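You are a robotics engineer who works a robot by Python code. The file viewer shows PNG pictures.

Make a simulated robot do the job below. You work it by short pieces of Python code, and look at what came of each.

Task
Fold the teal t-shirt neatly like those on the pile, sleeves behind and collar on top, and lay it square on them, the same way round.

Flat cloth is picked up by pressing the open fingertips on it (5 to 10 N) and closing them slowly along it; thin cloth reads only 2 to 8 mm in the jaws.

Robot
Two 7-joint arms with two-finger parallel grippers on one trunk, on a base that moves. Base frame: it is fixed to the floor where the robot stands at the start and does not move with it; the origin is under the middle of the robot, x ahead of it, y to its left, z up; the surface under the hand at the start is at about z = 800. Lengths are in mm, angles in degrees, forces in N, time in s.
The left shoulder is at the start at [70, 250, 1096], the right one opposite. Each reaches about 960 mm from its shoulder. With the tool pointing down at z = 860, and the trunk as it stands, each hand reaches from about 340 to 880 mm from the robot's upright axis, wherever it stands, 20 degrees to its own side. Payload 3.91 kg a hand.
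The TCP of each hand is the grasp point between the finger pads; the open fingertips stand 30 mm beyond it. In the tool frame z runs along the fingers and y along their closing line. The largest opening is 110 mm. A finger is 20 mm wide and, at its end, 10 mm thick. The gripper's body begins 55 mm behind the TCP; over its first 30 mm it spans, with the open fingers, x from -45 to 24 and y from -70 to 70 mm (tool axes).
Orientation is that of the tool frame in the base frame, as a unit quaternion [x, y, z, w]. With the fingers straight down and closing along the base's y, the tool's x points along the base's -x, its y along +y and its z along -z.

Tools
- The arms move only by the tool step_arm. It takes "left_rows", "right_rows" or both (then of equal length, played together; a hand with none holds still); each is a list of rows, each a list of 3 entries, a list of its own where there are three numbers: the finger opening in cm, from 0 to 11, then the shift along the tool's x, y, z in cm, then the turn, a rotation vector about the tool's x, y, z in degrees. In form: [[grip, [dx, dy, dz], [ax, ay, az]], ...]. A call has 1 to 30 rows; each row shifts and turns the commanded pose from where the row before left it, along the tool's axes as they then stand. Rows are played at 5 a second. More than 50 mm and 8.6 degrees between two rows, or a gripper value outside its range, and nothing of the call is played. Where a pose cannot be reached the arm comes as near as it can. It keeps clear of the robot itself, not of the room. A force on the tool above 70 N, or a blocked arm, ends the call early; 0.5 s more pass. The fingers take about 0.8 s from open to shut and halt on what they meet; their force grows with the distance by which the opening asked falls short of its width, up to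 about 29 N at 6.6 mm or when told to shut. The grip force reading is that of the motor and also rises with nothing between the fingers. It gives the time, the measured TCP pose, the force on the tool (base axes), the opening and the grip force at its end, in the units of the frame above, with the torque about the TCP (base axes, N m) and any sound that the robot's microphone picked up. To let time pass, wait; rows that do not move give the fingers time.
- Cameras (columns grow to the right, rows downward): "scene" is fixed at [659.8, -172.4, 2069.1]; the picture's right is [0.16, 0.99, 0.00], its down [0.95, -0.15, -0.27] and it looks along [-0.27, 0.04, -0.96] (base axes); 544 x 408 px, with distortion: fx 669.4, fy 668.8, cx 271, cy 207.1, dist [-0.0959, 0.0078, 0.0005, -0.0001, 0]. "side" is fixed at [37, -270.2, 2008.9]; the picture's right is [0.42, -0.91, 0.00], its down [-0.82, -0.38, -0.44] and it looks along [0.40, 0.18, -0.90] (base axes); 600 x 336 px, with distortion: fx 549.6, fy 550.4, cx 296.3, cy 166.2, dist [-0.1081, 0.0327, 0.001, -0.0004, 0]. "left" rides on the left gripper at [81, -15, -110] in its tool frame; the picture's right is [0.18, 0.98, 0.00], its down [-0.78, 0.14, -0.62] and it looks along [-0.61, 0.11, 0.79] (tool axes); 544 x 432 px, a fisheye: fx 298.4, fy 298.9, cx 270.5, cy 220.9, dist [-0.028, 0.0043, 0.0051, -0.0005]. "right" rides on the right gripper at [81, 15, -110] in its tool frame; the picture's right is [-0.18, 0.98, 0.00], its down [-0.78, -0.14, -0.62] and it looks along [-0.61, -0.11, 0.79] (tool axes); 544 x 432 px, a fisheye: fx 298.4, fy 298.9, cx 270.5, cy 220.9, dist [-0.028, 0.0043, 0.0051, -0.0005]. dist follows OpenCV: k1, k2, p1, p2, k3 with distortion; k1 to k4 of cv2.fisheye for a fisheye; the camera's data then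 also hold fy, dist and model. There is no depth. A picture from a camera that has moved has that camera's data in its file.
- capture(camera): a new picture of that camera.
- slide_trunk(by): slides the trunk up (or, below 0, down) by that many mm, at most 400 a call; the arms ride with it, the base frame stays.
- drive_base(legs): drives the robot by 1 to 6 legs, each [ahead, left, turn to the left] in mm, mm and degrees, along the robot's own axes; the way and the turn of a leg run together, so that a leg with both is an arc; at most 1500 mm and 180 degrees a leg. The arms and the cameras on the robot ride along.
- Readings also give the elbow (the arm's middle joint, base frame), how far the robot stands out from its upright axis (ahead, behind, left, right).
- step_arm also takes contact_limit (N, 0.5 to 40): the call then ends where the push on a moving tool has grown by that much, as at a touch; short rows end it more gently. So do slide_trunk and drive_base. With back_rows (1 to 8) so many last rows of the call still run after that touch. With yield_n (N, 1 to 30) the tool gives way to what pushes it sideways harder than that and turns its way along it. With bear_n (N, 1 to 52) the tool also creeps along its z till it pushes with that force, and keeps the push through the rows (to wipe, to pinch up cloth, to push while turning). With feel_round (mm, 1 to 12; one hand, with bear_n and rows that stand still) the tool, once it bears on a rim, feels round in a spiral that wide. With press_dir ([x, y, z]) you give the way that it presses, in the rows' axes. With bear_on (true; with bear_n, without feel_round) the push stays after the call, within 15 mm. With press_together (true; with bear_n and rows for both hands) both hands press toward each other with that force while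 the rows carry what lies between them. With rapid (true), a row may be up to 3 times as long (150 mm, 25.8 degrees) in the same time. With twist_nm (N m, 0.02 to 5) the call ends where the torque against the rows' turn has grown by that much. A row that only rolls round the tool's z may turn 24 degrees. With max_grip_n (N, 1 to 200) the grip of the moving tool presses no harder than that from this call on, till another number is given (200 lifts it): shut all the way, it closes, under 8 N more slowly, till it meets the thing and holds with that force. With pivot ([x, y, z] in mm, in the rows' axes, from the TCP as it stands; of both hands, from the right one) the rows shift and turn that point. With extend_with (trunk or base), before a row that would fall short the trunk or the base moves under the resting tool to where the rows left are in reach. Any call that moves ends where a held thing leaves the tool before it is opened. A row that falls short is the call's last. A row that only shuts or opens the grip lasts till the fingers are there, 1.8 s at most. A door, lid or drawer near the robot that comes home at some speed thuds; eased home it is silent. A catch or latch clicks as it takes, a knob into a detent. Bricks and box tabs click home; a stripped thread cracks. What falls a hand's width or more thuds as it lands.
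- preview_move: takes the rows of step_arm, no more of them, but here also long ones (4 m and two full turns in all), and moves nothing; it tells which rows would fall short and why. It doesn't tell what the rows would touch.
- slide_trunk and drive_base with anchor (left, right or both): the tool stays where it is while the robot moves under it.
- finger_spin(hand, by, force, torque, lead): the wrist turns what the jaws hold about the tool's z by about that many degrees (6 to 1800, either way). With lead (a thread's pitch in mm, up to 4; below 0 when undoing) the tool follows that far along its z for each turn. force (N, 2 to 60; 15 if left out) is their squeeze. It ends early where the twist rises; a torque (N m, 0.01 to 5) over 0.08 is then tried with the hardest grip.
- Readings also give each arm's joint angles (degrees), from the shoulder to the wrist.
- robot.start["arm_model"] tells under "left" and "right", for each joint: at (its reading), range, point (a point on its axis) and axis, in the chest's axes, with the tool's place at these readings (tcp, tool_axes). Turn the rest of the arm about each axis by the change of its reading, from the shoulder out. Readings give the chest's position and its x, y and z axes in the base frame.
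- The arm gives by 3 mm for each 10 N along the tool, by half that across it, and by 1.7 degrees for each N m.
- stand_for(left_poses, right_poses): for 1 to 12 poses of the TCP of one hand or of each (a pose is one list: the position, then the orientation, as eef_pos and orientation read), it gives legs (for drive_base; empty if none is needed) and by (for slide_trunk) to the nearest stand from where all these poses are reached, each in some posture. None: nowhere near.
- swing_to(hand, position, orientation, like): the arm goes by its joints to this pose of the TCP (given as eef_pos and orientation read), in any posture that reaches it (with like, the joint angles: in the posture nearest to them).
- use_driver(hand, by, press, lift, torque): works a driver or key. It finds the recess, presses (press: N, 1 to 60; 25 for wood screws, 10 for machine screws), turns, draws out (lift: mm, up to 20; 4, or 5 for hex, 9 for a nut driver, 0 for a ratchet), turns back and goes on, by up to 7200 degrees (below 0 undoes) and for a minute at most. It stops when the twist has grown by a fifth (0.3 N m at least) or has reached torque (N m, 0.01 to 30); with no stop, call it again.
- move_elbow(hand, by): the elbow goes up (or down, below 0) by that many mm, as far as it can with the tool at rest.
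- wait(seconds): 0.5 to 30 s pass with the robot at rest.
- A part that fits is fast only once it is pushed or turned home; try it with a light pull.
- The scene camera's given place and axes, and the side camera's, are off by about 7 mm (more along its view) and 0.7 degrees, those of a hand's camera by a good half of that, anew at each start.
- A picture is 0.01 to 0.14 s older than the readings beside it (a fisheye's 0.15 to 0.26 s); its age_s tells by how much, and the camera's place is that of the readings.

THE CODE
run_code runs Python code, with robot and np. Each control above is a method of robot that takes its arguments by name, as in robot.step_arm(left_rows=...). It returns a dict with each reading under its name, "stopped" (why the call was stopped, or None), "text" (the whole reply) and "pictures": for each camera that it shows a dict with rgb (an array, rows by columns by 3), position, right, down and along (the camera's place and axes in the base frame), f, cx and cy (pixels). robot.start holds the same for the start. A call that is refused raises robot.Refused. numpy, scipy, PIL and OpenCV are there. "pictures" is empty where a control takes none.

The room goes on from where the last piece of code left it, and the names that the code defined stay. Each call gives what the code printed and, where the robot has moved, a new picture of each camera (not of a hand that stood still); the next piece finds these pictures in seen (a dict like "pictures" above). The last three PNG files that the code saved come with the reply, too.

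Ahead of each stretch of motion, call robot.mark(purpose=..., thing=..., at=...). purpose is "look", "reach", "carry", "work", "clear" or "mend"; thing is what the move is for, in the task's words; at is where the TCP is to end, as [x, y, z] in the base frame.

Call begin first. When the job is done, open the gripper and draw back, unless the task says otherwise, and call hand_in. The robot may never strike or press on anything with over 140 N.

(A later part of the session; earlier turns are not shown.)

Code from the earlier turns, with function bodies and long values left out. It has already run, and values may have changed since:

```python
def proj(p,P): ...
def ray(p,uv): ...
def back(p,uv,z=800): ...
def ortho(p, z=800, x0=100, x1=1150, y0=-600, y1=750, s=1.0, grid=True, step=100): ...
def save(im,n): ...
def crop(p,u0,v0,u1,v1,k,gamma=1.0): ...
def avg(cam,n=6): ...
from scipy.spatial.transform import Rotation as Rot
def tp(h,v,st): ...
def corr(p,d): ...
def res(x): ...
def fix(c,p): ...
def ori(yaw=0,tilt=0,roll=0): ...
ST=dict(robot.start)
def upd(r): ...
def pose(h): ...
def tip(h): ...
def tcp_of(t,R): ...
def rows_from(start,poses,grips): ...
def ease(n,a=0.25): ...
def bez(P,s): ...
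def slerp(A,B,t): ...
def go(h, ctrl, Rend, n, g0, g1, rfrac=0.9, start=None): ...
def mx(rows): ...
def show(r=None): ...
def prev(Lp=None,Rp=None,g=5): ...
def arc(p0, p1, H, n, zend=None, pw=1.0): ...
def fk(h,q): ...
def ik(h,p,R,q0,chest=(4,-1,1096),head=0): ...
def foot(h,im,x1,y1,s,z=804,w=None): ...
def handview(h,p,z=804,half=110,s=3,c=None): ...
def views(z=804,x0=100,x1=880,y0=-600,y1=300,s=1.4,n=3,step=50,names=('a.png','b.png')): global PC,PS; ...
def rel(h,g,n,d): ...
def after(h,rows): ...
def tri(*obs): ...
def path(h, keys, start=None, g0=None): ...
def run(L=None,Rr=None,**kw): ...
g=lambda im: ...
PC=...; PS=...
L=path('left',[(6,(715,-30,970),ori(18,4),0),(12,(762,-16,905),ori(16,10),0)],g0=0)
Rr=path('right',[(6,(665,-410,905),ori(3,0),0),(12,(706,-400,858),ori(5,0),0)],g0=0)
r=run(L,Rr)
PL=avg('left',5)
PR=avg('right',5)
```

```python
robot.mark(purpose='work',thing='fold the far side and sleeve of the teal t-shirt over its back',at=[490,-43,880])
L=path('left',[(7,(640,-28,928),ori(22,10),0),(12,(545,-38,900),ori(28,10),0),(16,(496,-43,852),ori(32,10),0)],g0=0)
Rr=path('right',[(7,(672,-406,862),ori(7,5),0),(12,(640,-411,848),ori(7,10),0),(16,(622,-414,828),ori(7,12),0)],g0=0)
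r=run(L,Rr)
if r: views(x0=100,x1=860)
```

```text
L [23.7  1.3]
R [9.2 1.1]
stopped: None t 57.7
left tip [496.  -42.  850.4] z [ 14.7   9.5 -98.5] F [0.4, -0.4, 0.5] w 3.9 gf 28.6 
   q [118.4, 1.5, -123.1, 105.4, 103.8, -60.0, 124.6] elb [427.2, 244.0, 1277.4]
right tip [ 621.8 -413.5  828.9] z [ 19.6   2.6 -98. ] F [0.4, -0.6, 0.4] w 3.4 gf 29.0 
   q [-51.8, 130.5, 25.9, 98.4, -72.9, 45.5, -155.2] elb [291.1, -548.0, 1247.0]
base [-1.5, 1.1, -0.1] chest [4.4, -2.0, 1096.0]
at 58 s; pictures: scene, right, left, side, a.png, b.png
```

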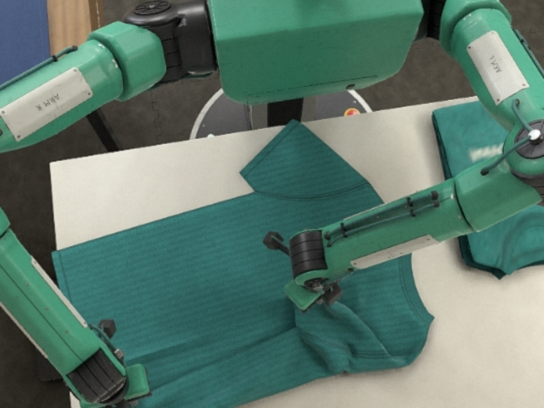

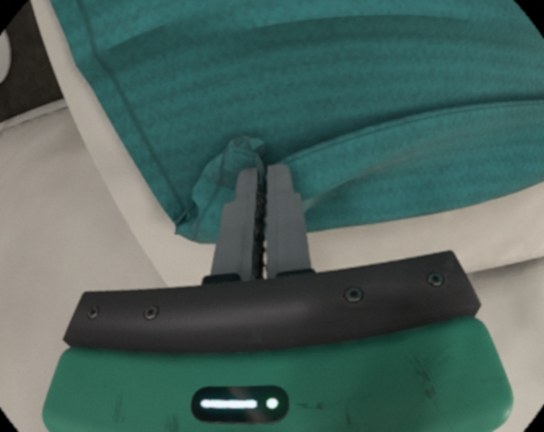

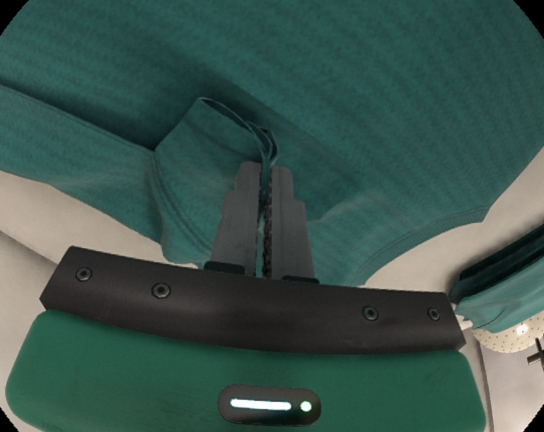

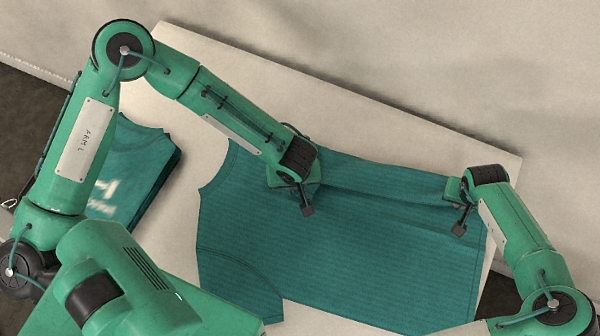

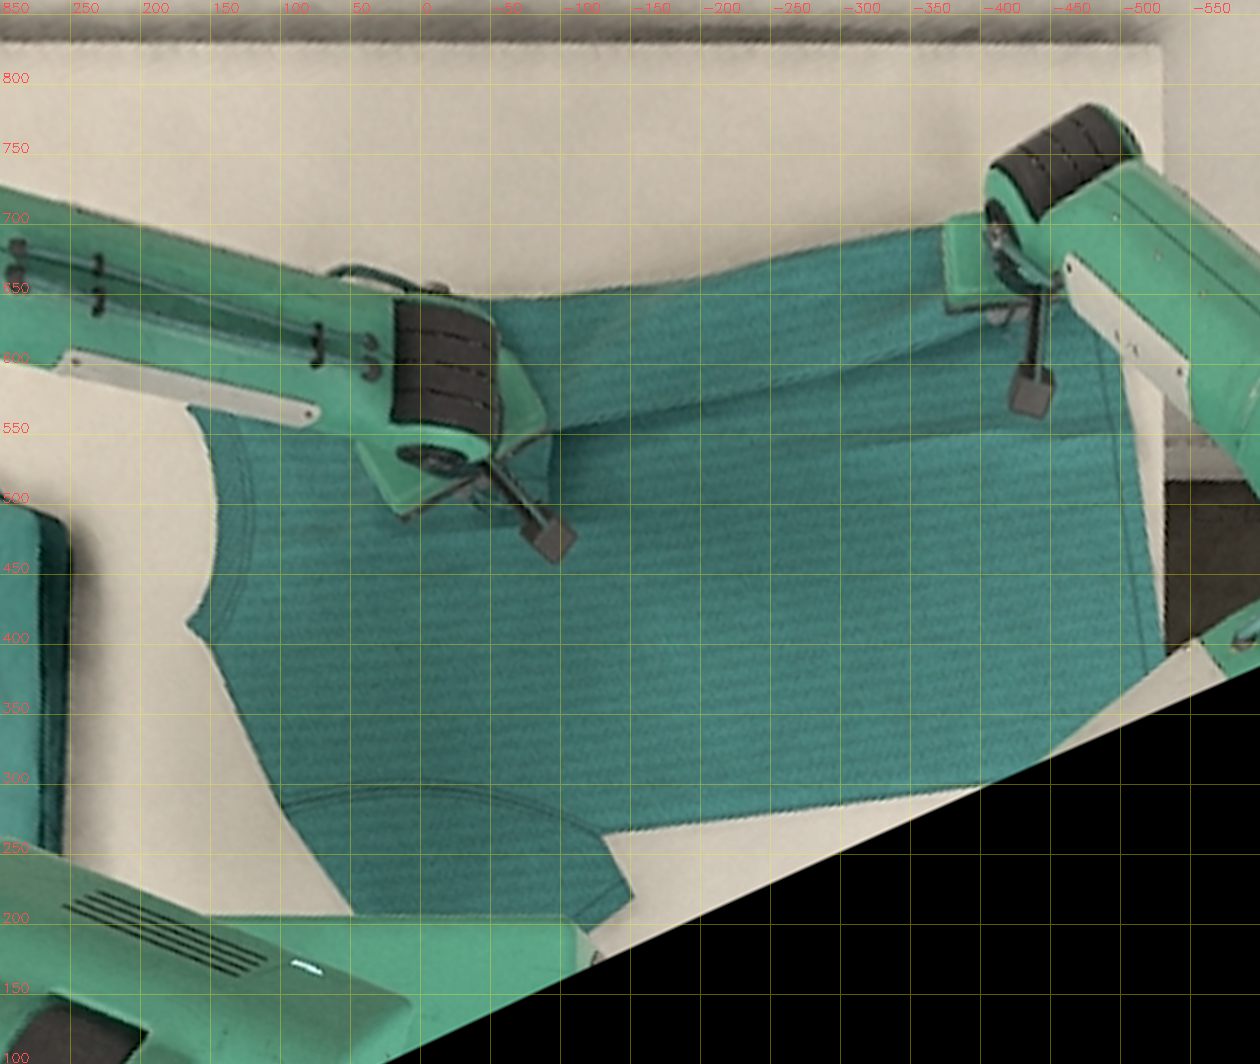

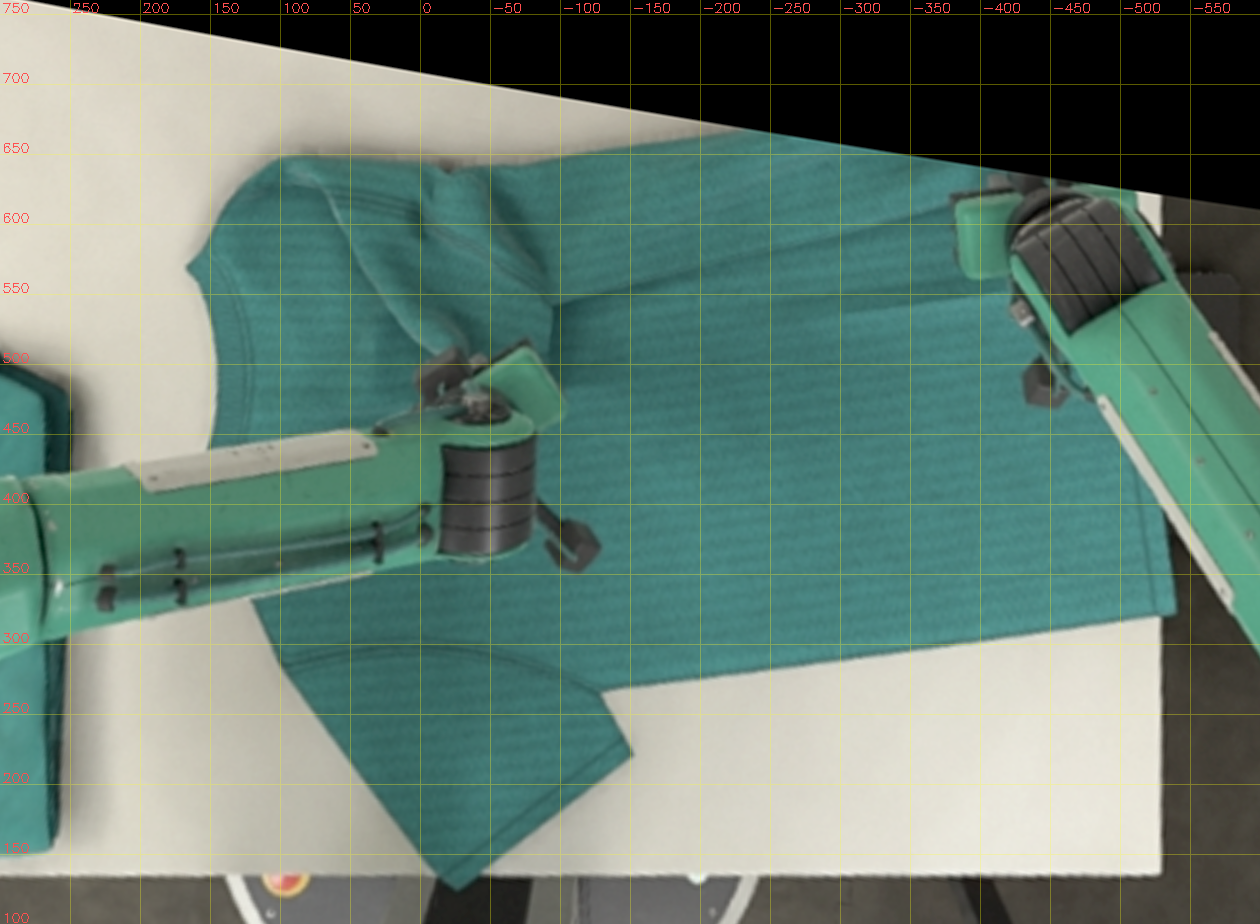

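```python
L=path('left',[(4,(474,-35,840),ori(32,10),0),(8,(460,-30,820),ori(32,10),0)],g0=0)
Rr=path('right',[(4,(613,-412,822),ori(7,12),0),(8,(608,-411,813),ori(7,12),0)],g0=0)
r=run(L,Rr)
if r:
    views(x0=300,x1=860)
    save(crop(PC,250,240,460,400,6,0.7),'c.png')
```

```text
L [8.4 0.2]
R [3.8 0.2]
stopped: None t 59.9
left tip [459.2 -30.5 820.6] z [ 15.    9.1 -98.4] F [0.3, -0.5, 0.4] w 3.9 gf 29.1 
   q [118.2, 0.5, -125.7, 111.8, 99.0, -55.8, 133.2] elb [428.0, 237.9, 1274.1]
right tip [ 607.6 -411.   812.2] z [ 21.2   2.5 -97.7] F [0.5, -0.5, 0.8] w 3.4 gf 28.8 
   q [-51.5, 130.0, 23.7, 101.6, -76.8, 42.3, -151.3] elb [287.8, -551.2, 1245.0]
base [-1.5, 1.1, -0.1] chest [4.1, -2.0, 1095.0]
at 60 s; pictures: scene, right, left, side, a.png, b.png, c.png
```

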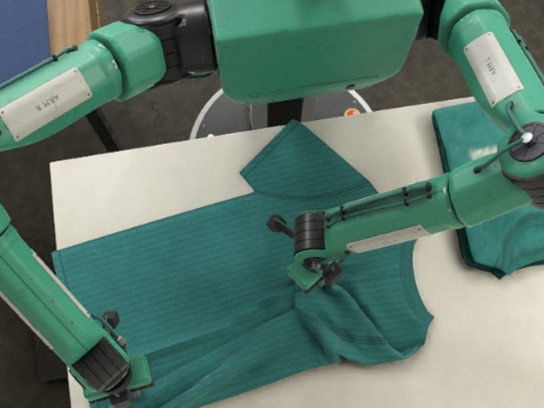

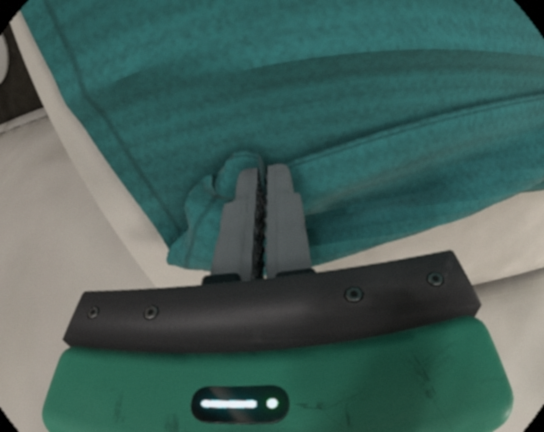

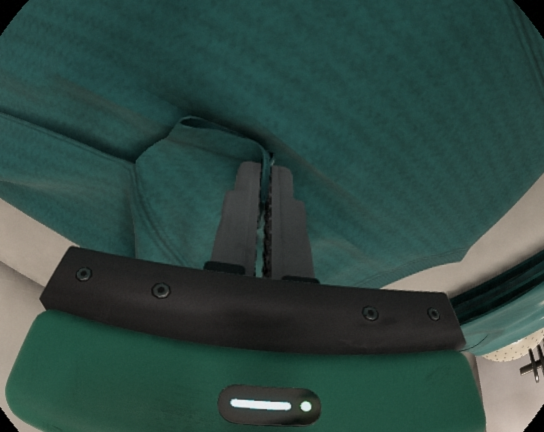

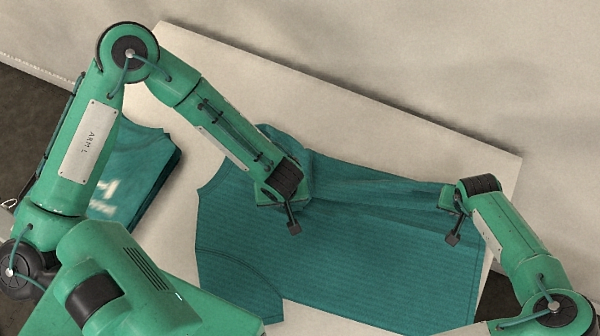

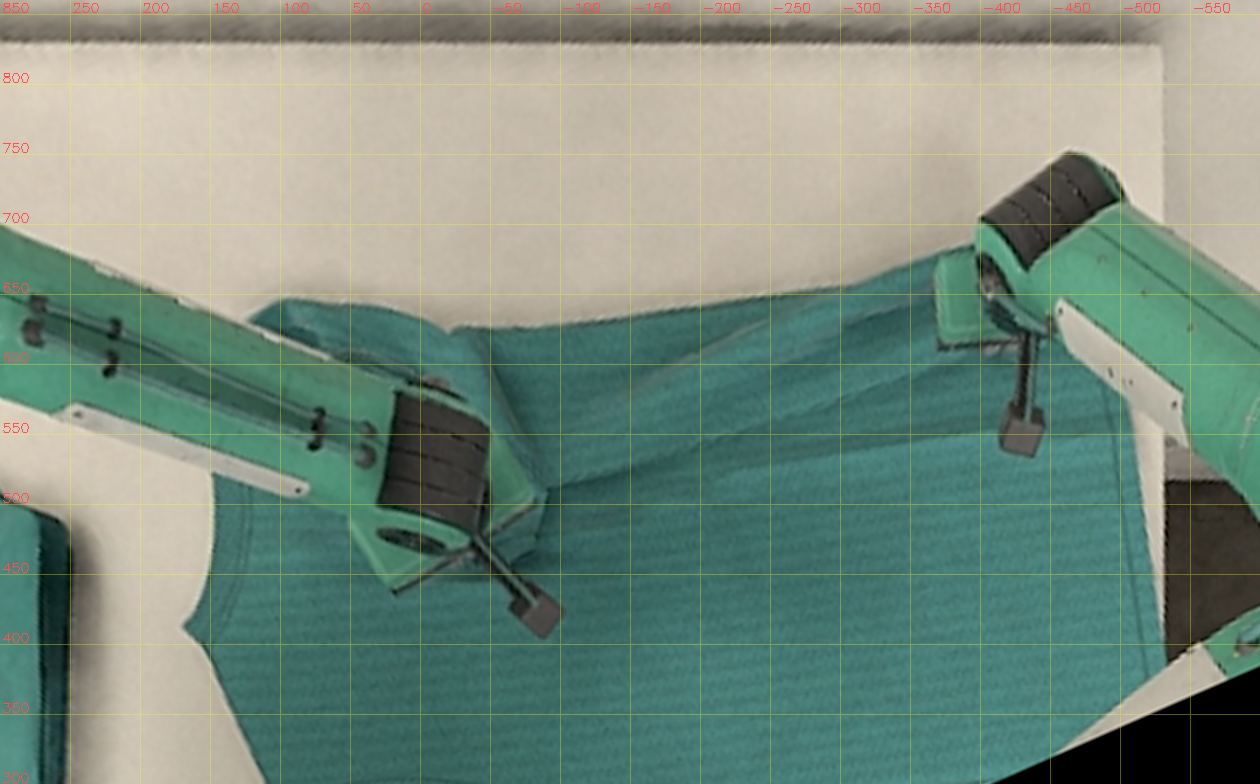

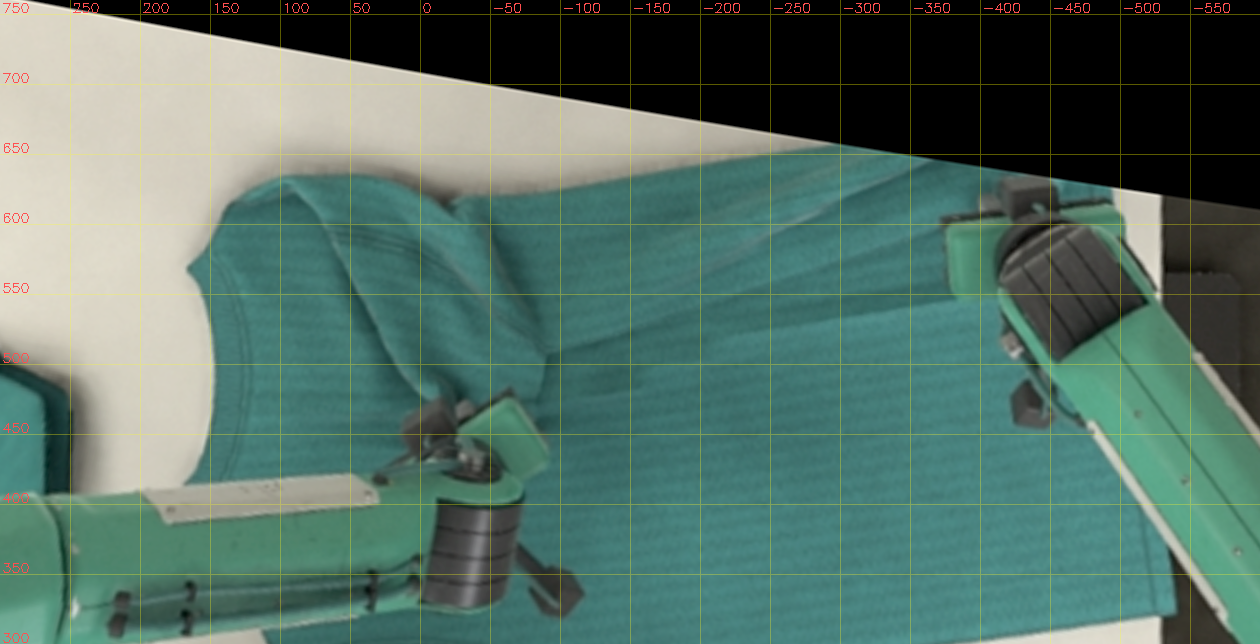

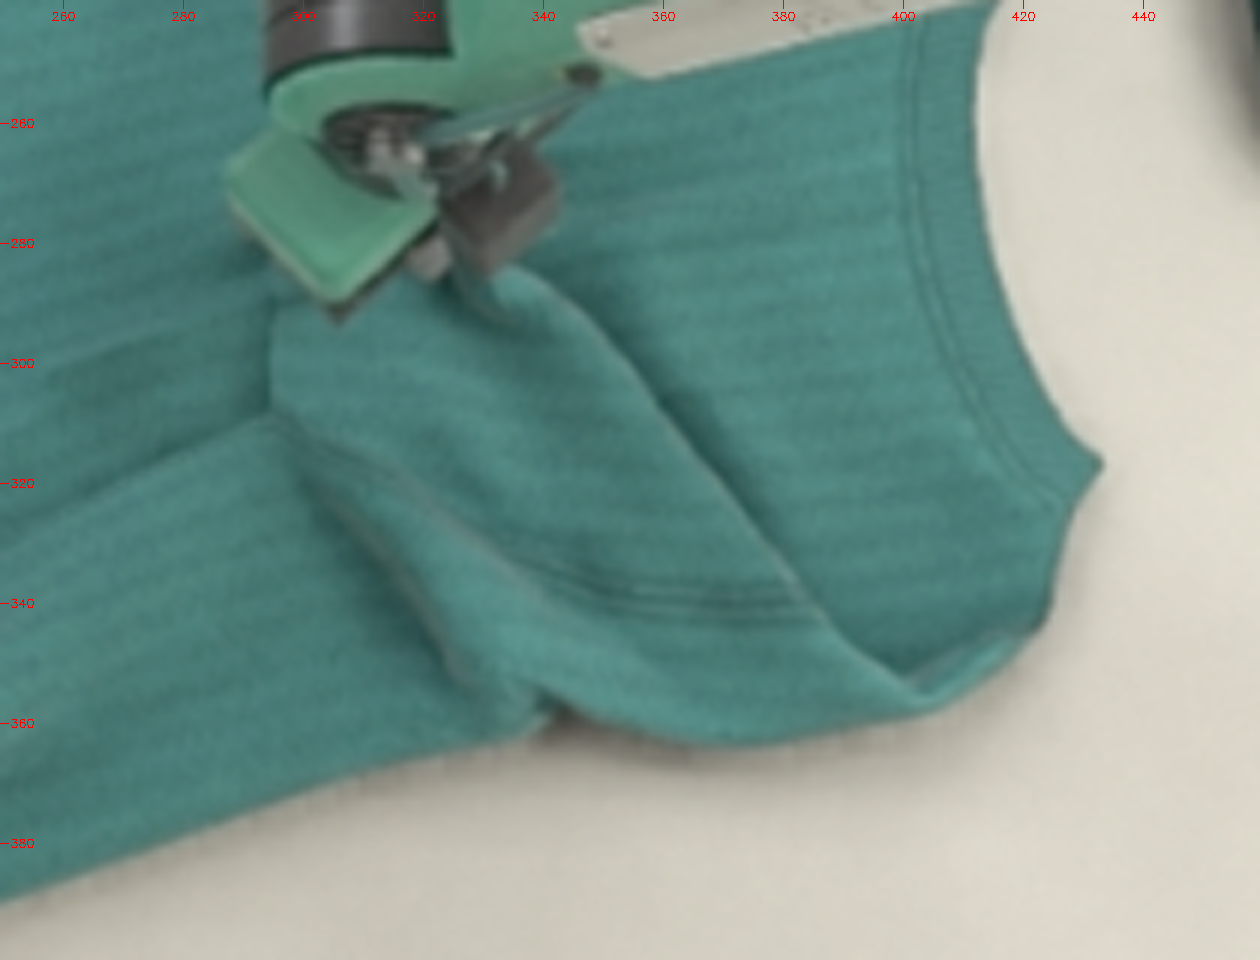

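```python
L=path('left',[(4,(445,-44,829),ori(44,8),0),(8,(434,-60,820),ori(55,6),0)],g0=0)
r=run(L,None)
if r:
    views(x0=300,x1=860)
    save(crop(PC,250,240,460,400,6,0.7),'c.png')
```

```text
L [6.8 4. ]
stopped: None t 61.9
left tip [434.3 -59.4 820.8] z [  6.1   8.6 -99.4] F [0.5, 0.0, 0.3] w 3.9 gf 28.8 
   q [117.8, -2.9, -124.0, 109.2, 106.6, -55.6, 153.5] elb [428.0, 212.9, 1272.0]
right tip [ 607.8 -411.   812.2] z [ 21.2   2.5 -97.7] F [0.4, -0.5, 0.8] w 3.4 gf 28.4 
   q [-51.7, 130.0, 23.7, 101.6, -76.9, 42.1, -151.2] elb [288.0, -551.0, 1246.0]
base [-1.5, 1.1, -0.1] chest [4.3, -2.0, 1096.2]
at 62 s; pictures: scene, left, side, a.png, b.png, c.png
```

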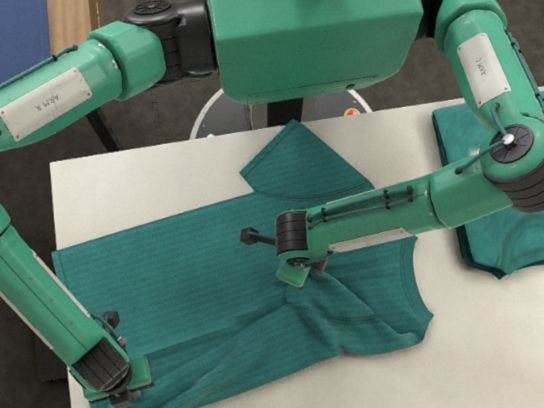

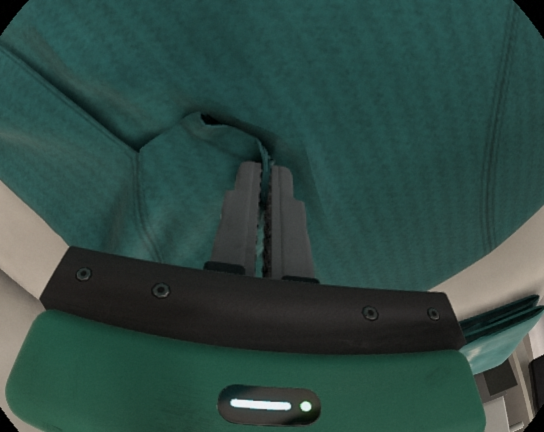

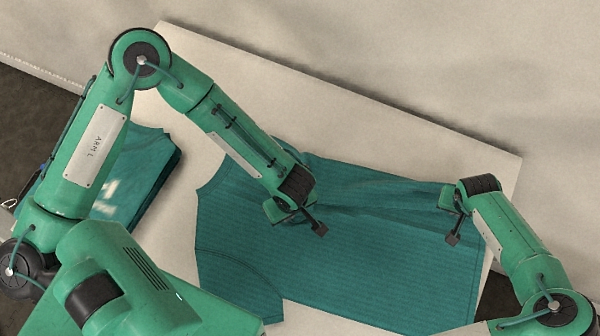

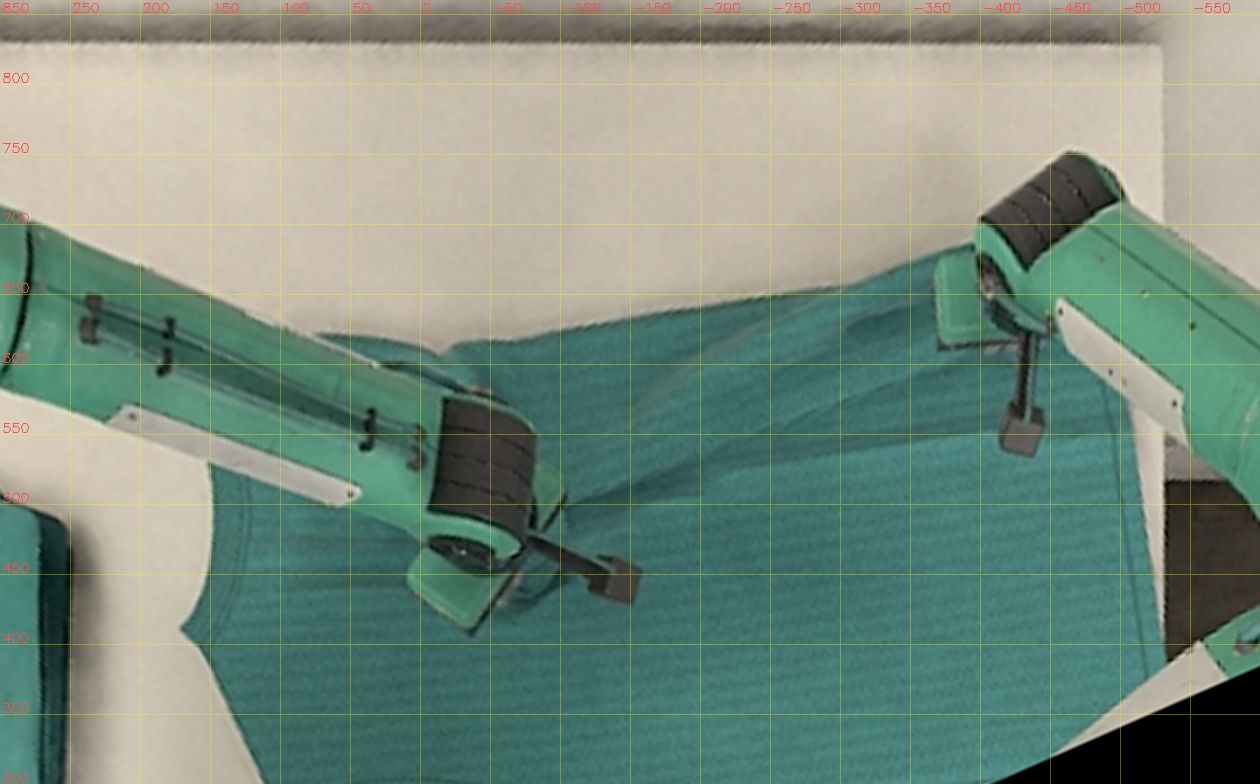

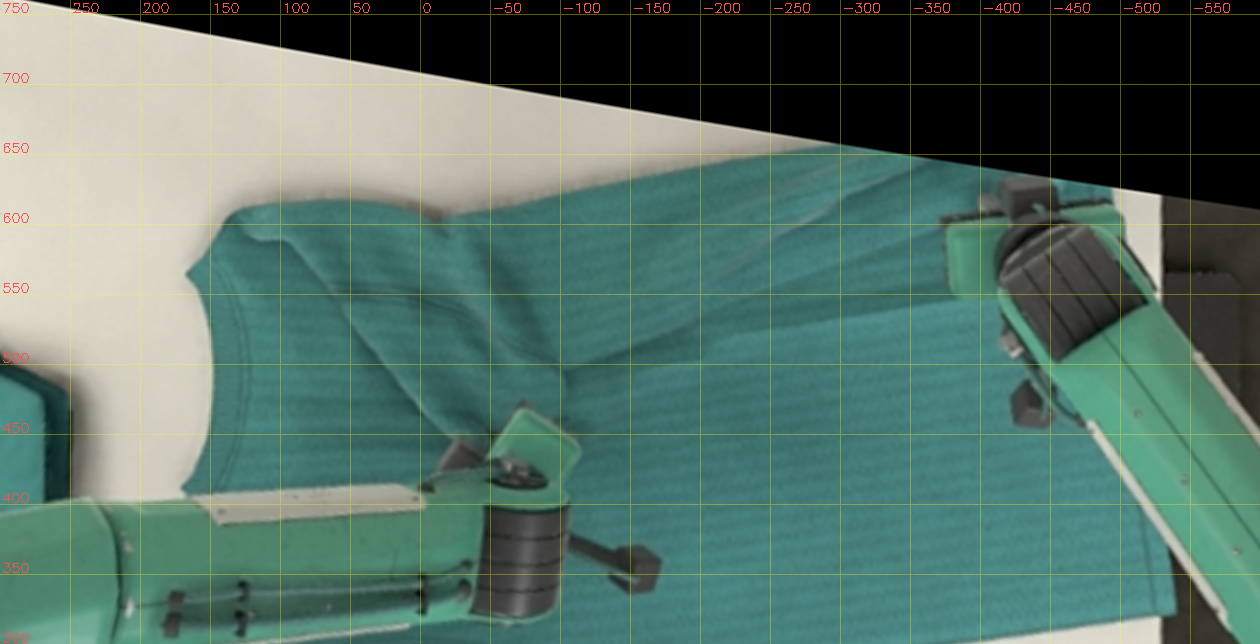

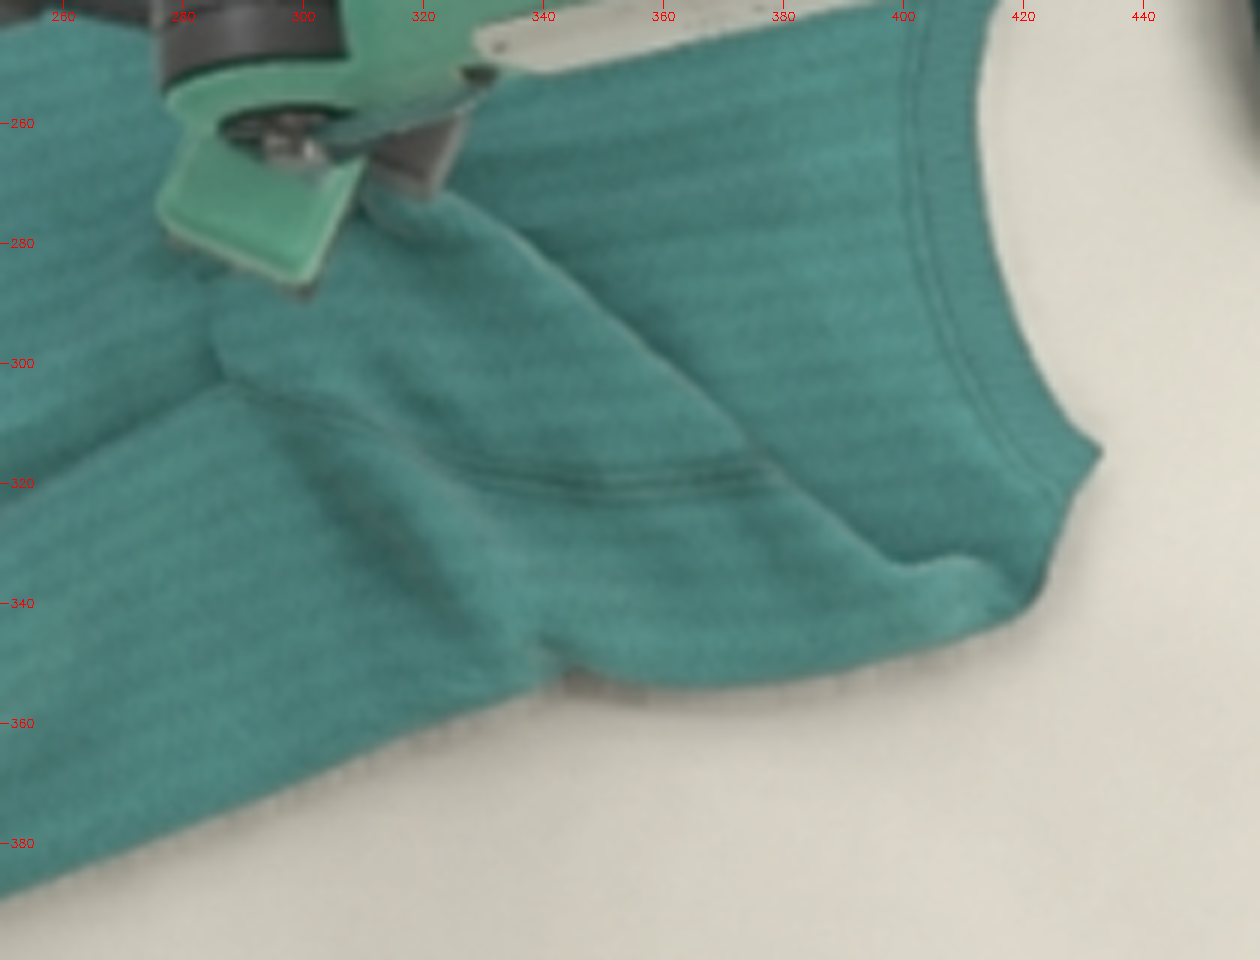

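```python
robot.mark(purpose='clear',thing='far side of the teal t-shirt',at=[440,-50,950])
L=path('left',[(3,(444,-52,818),ori(53,6),0),(7,(446,-49,819),ori(52,6),4.5),(10,(446,-49,860),ori(46,6),4.5),(15,(440,-40,930),ori(15,10),4.5)],g0=0)
Rr=path('right',[(3,(608,-413,811),ori(7,12),0),(7,(608,-420,812),ori(7,12),4),(10,(604,-422,855),ori(7,12),4.2),(15,(560,-440,930),ori(7,14),4.5)],g0=0)
r=run(L,Rr)
if r:
    views(x0=100,x1=860)
```

```text
L [18.7  8.6]
R [23.2  0.6]
stopped: None t 65.3
left tip [440.2 -40.7 929.4] z [ 16.5   4.8 -98.5] F [0.1, -0.1, -0.2] w 45.1 gf 0.0 
   q [125.0, 7.0, -113.7, 114.9, 107.0, -64.9, 113.0] elb [402.0, 280.0, 1317.0]
right tip [ 559.8 -439.5  930.2] z [ 23.9   3.2 -97.1] F [0.4, -0.7, 0.2] w 43.4 gf 0.0 
   q [-29.5, 119.3, 20.3, 109.4, -75.2, 57.8, -155.8] elb [186.0, -595.0, 1261.0]
base [-1.5, 1.1, -0.1] chest [3.3, -2.1, 1094.7]
at 65 s; pictures: scene, right, left, side, a.png, b.png
```

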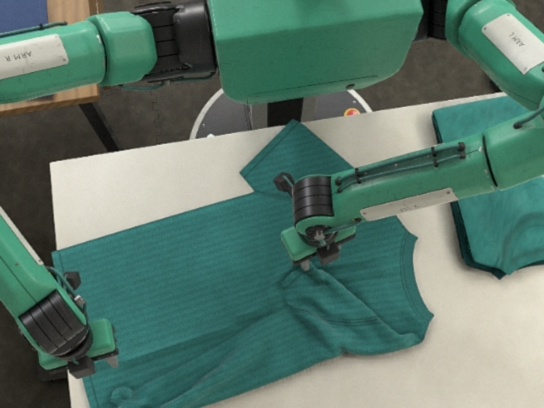

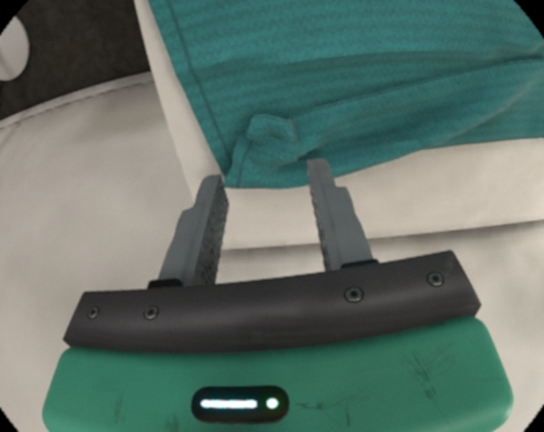

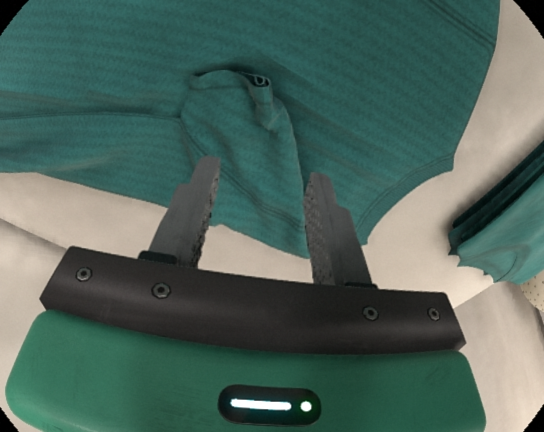

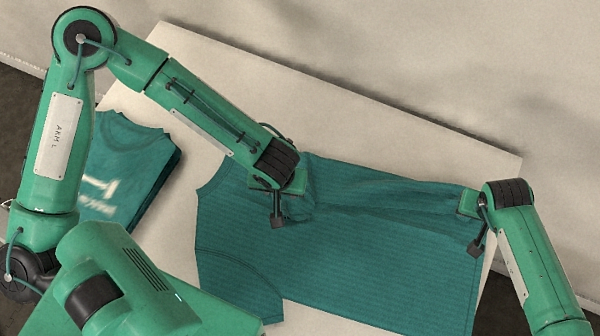

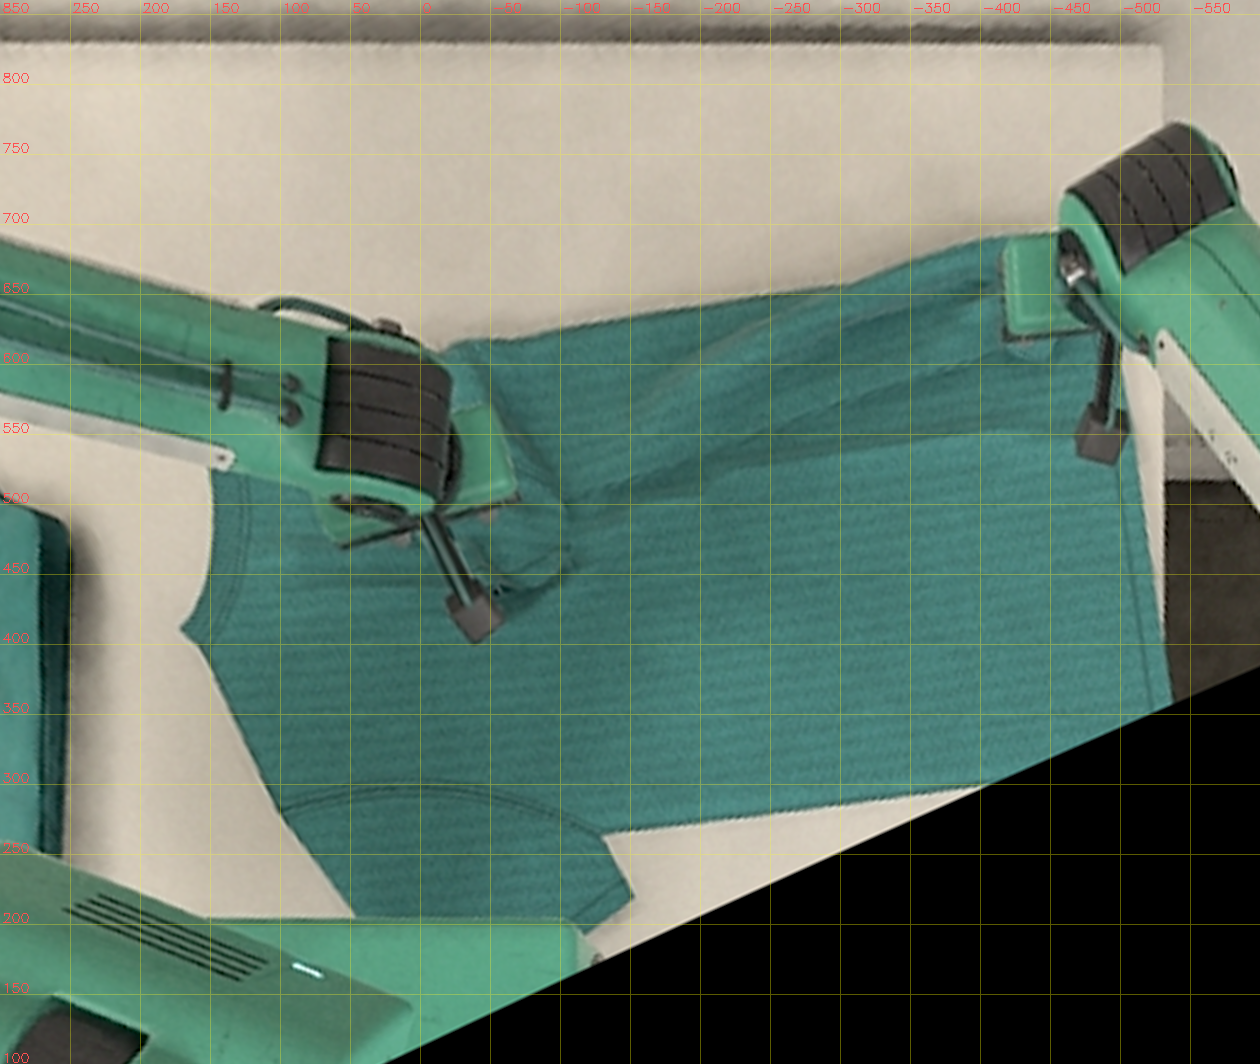

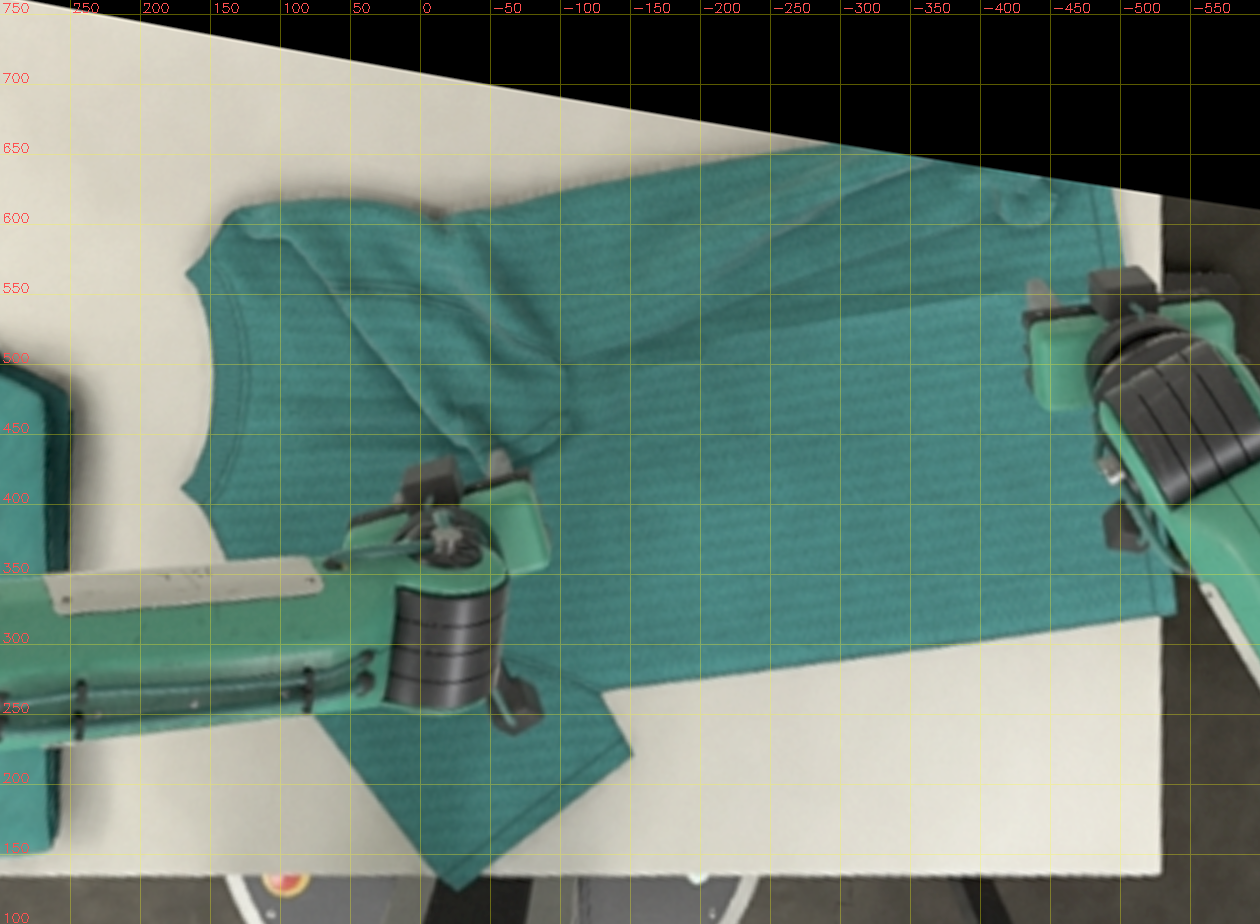

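```python
def oriw(yaw,lean_dir=0,lean=0):
    # tool down with given yaw, then fingers leaned by 'lean' deg toward the direction lean_dir (deg in the base xy plane)
    d=np.radians(lean_dir);ax=np.array([np.sin(d),-np.cos(d),0])
    return Rot.from_rotvec(ax*np.radians(lean))*ori(yaw,0)
print(oriw(0,0,30).apply([0,0,1]))
for ch in [(-126,-121,1096),(-126,-121,1196)]:
  print(ch)
  q=np.array(ST['left_joint angles'])
  for t,R in [((300,-100,930),ori(-30,0)),((171,-30,803),ori(-85,0)),((350,-10,945),oriw(-82,7.6,-10)),((512,13,825),oriw(-82,7.6,-30))]:
    q,e,pts=ik('left',tcp_of(t,R),R,q,ch);print(q,round(e,1),pts[3],pts[5])
  q=np.array(ST['right_joint angles'])
  for t,R in [((400,-540,900),ori(50,0)),((340,-512,800),ori(97.6,0)),((480,-495,820),oriw(97.6,7.6,-40))]:
    q,e,pts=ik('right',tcp_of(t,R),R,q,ch);print(q,round(e,1),pts[3],pts[5])
print(robot.stand_for(left_poses=[list(tcp_of(t,R))+list(R.as_quat()) for t,R in [((171,-30,803),ori(-85,0)),((512,13,825),oriw(-82,7.6,-30))]],
 right_poses=[list(tcp_of(t,R))+list(R.as_quat()) for t,R in [((340,-512,800),ori(97.6,0)),((480,-495,820),oriw(97.6,7.6,-40))]])['text'])
```

```text
[ 0.5  0.  -0.9]
(-126, -121, 1096)
[ 117.4   20.2 -109.7  118.2  109.5  -70.5   60.1] 0.0 [ 281.5  250.9 1267.4] [ 300.  -100.1 1149.9]
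[ 107.4   22.2 -121.9  141.    81.9  -61.9   30.9] 3.8 [ 302.3  266.3 1200. ] [ 175.5  -33.2 1022.3]
[ 110.8   34.2 -105.5  110.5  115.1  -82.9  -10.6] 0.0 [ 261.   339.3 1213.7] [ 387.8   -5.  1161.6]
[  90.6   18.2 -106.2   57.9  120.6  -98.2  -44.4] 0.0 [ 326.1  237.1 1095.9] [ 621.    27.5 1015.5]
[ -46.2  118.4   37.3  116.   -90.    72.  -169. ] 59.6 [  95.6 -715.6 1225.5] [ 365.8 -490.5 1108.8]
[ -38.2  144.   -10.3  127.2 -141.     9.3 -169. ] 60.6 [ 153.6 -607.3 1338.4] [ 267.8 -529.7  994.5]
[ -63.   144.     3.8   75.1 -161.   -68.7 -117.8] 176.9 [ 237.7 -603.5 1227.8] [ 492.9 -652.3  963.7]
(-126, -121, 1196)
[ 111.9   15.6 -120.2  118.3   99.3  -59.8   64.4] 0.0 [ 305.   221.8 1333.5] [ 300.  -100.1 1149.9]
[ 100.9   13.5 -136.9  135.4   63.1  -52.1   41.7] 0.0 [ 327.7  210.3 1257.4] [ 170.9  -30.1 1022.9]
[ 105.8   32.  -114.9  111.1  107.7  -71.9  -10.5] 0.0 [ 277.8  326.9 1284.2] [ 387.8   -5.  1161.6]
[  83.3   14.8 -110.4   51.1  119.3  -91.6  -49.7] 0.0 [ 328.3  214.2 1145.3] [ 621.    27.5 1015.5]
[ -44.7  138.8    7.7  114.9  -90.    35.5 -169. ] 44.3 [ 166.6 -630.6 1399.4] [ 358.3 -505.3 1108.1]
[ -55.8  144.    -3.   118.9 -140.6   11.2 -169. ] 40.1 [ 217.7 -605.4 1363.5] [ 290.  -525.2 1009. ]
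[ -63.   144.     1.9   87.5 -161.   -40.5 -131.8] 176.4 [ 237.4 -604.  1327.6] [ 438.2 -616.  1016.4]
legs: [[75.0, 0.0, 0.0]]
by: 200.0
at 65 s; pictures: scene, side
```

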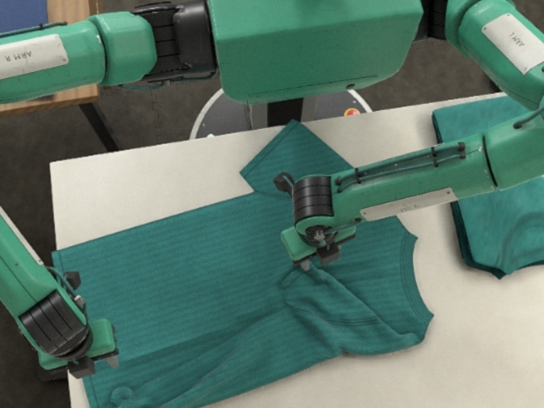

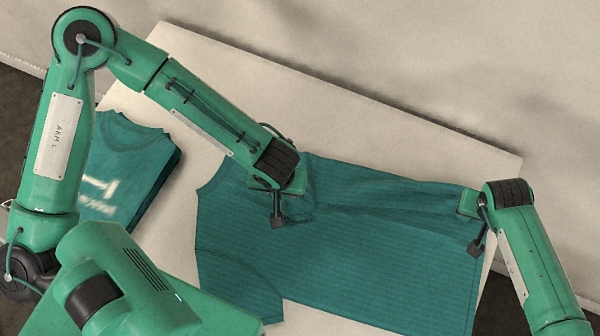

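```python
def seq(h,ch,poses,q=None,head=0,pr=True):
    q=np.array(ST[h+'_joint angles']) if q is None else q;out=[]
    for t,R in poses:
        q,e,pts=ik(h,tcp_of(t,R),R,q,ch,head);out.append((q,e,pts))
        if pr:print(' ',h[0],np.round(q).astype(int),round(e,1),'elb',np.round(pts[3]),'wr',np.round(pts[5]))
    return out
NL=[((300,-40,930),ori(-30,0)),((171,-30,803),ori(-85,0)),((350,-10,945),oriw(-82,7.6,-10)),((512,13,825),oriw(-82,7.6,-35))]
NR=[((450,-480,900),ori(-40,0)),((340,-512,800),ori(-82.4,0)),((480,-495,820),oriw(-82.4,7.6,-45))]
for ch in [(4,-1,1346),(-146,-101,1096),(-76,-121,1246),(4,-121,1346)]:
    print(ch);seq('left',ch,NL);seq('right',ch,NR)
```

```text
(4, -1, 1346)
  l [  98   -7 -131  120   75  -50  100] 0.0 elb [ 463.  187. 1393.] wr [ 300.  -40. 1150.]
  l [  76  -18 -144  117   50  -56   69] 0.0 elb [ 432.  114. 1243.] wr [ 171.  -30. 1023.]
  l [  92   10 -123  115   88  -56   20] 0.0 elb [ 467.  303. 1353.] wr [ 388.   -5. 1162.]
  l [  68    7 -109   56  113  -80  -38] 0.0 elb [ 438.  281. 1191.] wr [ 637.   30. 1005.]
  r [ -63  123   10  105  -87   32 -104] 0.0 elb [ 277. -582. 1432.] wr [ 450. -480. 1120.]
  r [ -63  106    0  110 -114   23  -53] 38.7 elb [ 178. -634. 1380.] wr [ 314. -532. 1051.]
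  r [-63 140   0  97 -49  39 -87] 147.3 elb [ 353. -505. 1470.] wr [ 505. -489. 1133.]
(-146, -101, 1096)
  l [ 118   26 -112  119  109  -71   55] 0.0 elb [ 248.  309. 1263.] wr [ 300.  -40. 1150.]
  l [ 107   20 -121  137   83  -62   29] 0.0 elb [ 287.  274. 1200.] wr [ 171.  -30. 1023.]
  l [ 109   31 -105  106  115  -84  -11] 0.0 elb [ 255.  338. 1210.] wr [ 388.   -5. 1162.]
  l [  87   10 -104   42  121 -106  -50] 0.0 elb [ 317.  202. 1075.] wr [ 637.   30. 1005.]
  r [ -45  139   24   96  -55   59 -114] 0.0 elb [ 152. -604. 1302.] wr [ 450. -480. 1120.]
  r [-41 144  -1 113 -56  32 -72] 0.0 elb [ 147. -585. 1328.] wr [ 340. -512. 1020.]
  r [-63 144  29  76 -47  81 -82] 85.2 elb [ 221. -577. 1232.] wr [ 531. -500. 1044.]
(-76, -121, 1246)
  l [ 112   19 -131  129   87  -52   74] 0.0 elb [ 349.  246. 1381.] wr [ 300.  -40. 1150.]
  l [  94    5 -143  136   49  -53   58] 0.0 elb [ 390.  155. 1258.] wr [ 171.  -30. 1023.]
  l [ 103   32 -119  119  101  -65   -3] 0.0 elb [ 332.  327. 1317.] wr [ 388.   -5. 1162.]
  l [  79   17 -111   56  120  -89  -48] 0.0 elb [ 369.  230. 1165.] wr [ 637.   30. 1005.]
  r [-57 139  19 107 -72  40 -98] 0.0 elb [ 256. -628. 1399.] wr [ 450. -480. 1120.]
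  r [ -63  144    1  117 -103   17  -27] 2.3 elb [ 287. -604. 1377.] wr [ 339. -513. 1022.]
  r [-63 144  16  93 -46  54 -79] 121.8 elb [ 290. -600. 1380.] wr [ 507. -517. 1092.]
(4, -121, 1346)
  l [  98   11 -138  133   61  -51   99] 0.0 elb [ 464.  192. 1388.] wr [ 300.  -40. 1150.]
  l [  68    9 -144  128   33  -67   58] 0.0 elb [ 432.  179. 1183.] wr [ 171.  -30. 1023.]
  l [  90   31 -123  125   80  -61   12] 0.0 elb [ 422.  321. 1334.] wr [ 388.   -5. 1162.]
  l [  68   21 -108   66  110  -81  -43] 0.0 elb [ 420.  258. 1200.] wr [ 637.   30. 1005.]
  r [-63 144   6 115 -95  20 -75] 15.6 elb [ 368. -603. 1478.] wr [ 444. -489. 1133.]
  r [ -63  114    0  122 -129   22  -28] 79.5 elb [ 226. -734. 1405.] wr [ 309. -572. 1082.]
  r [-63 144   7 104 -48  37 -77] 158.3 elb [ 368. -603. 1478.] wr [ 505. -527. 1142.]
at 65 s; pictures: none, as the robot has not moved
```

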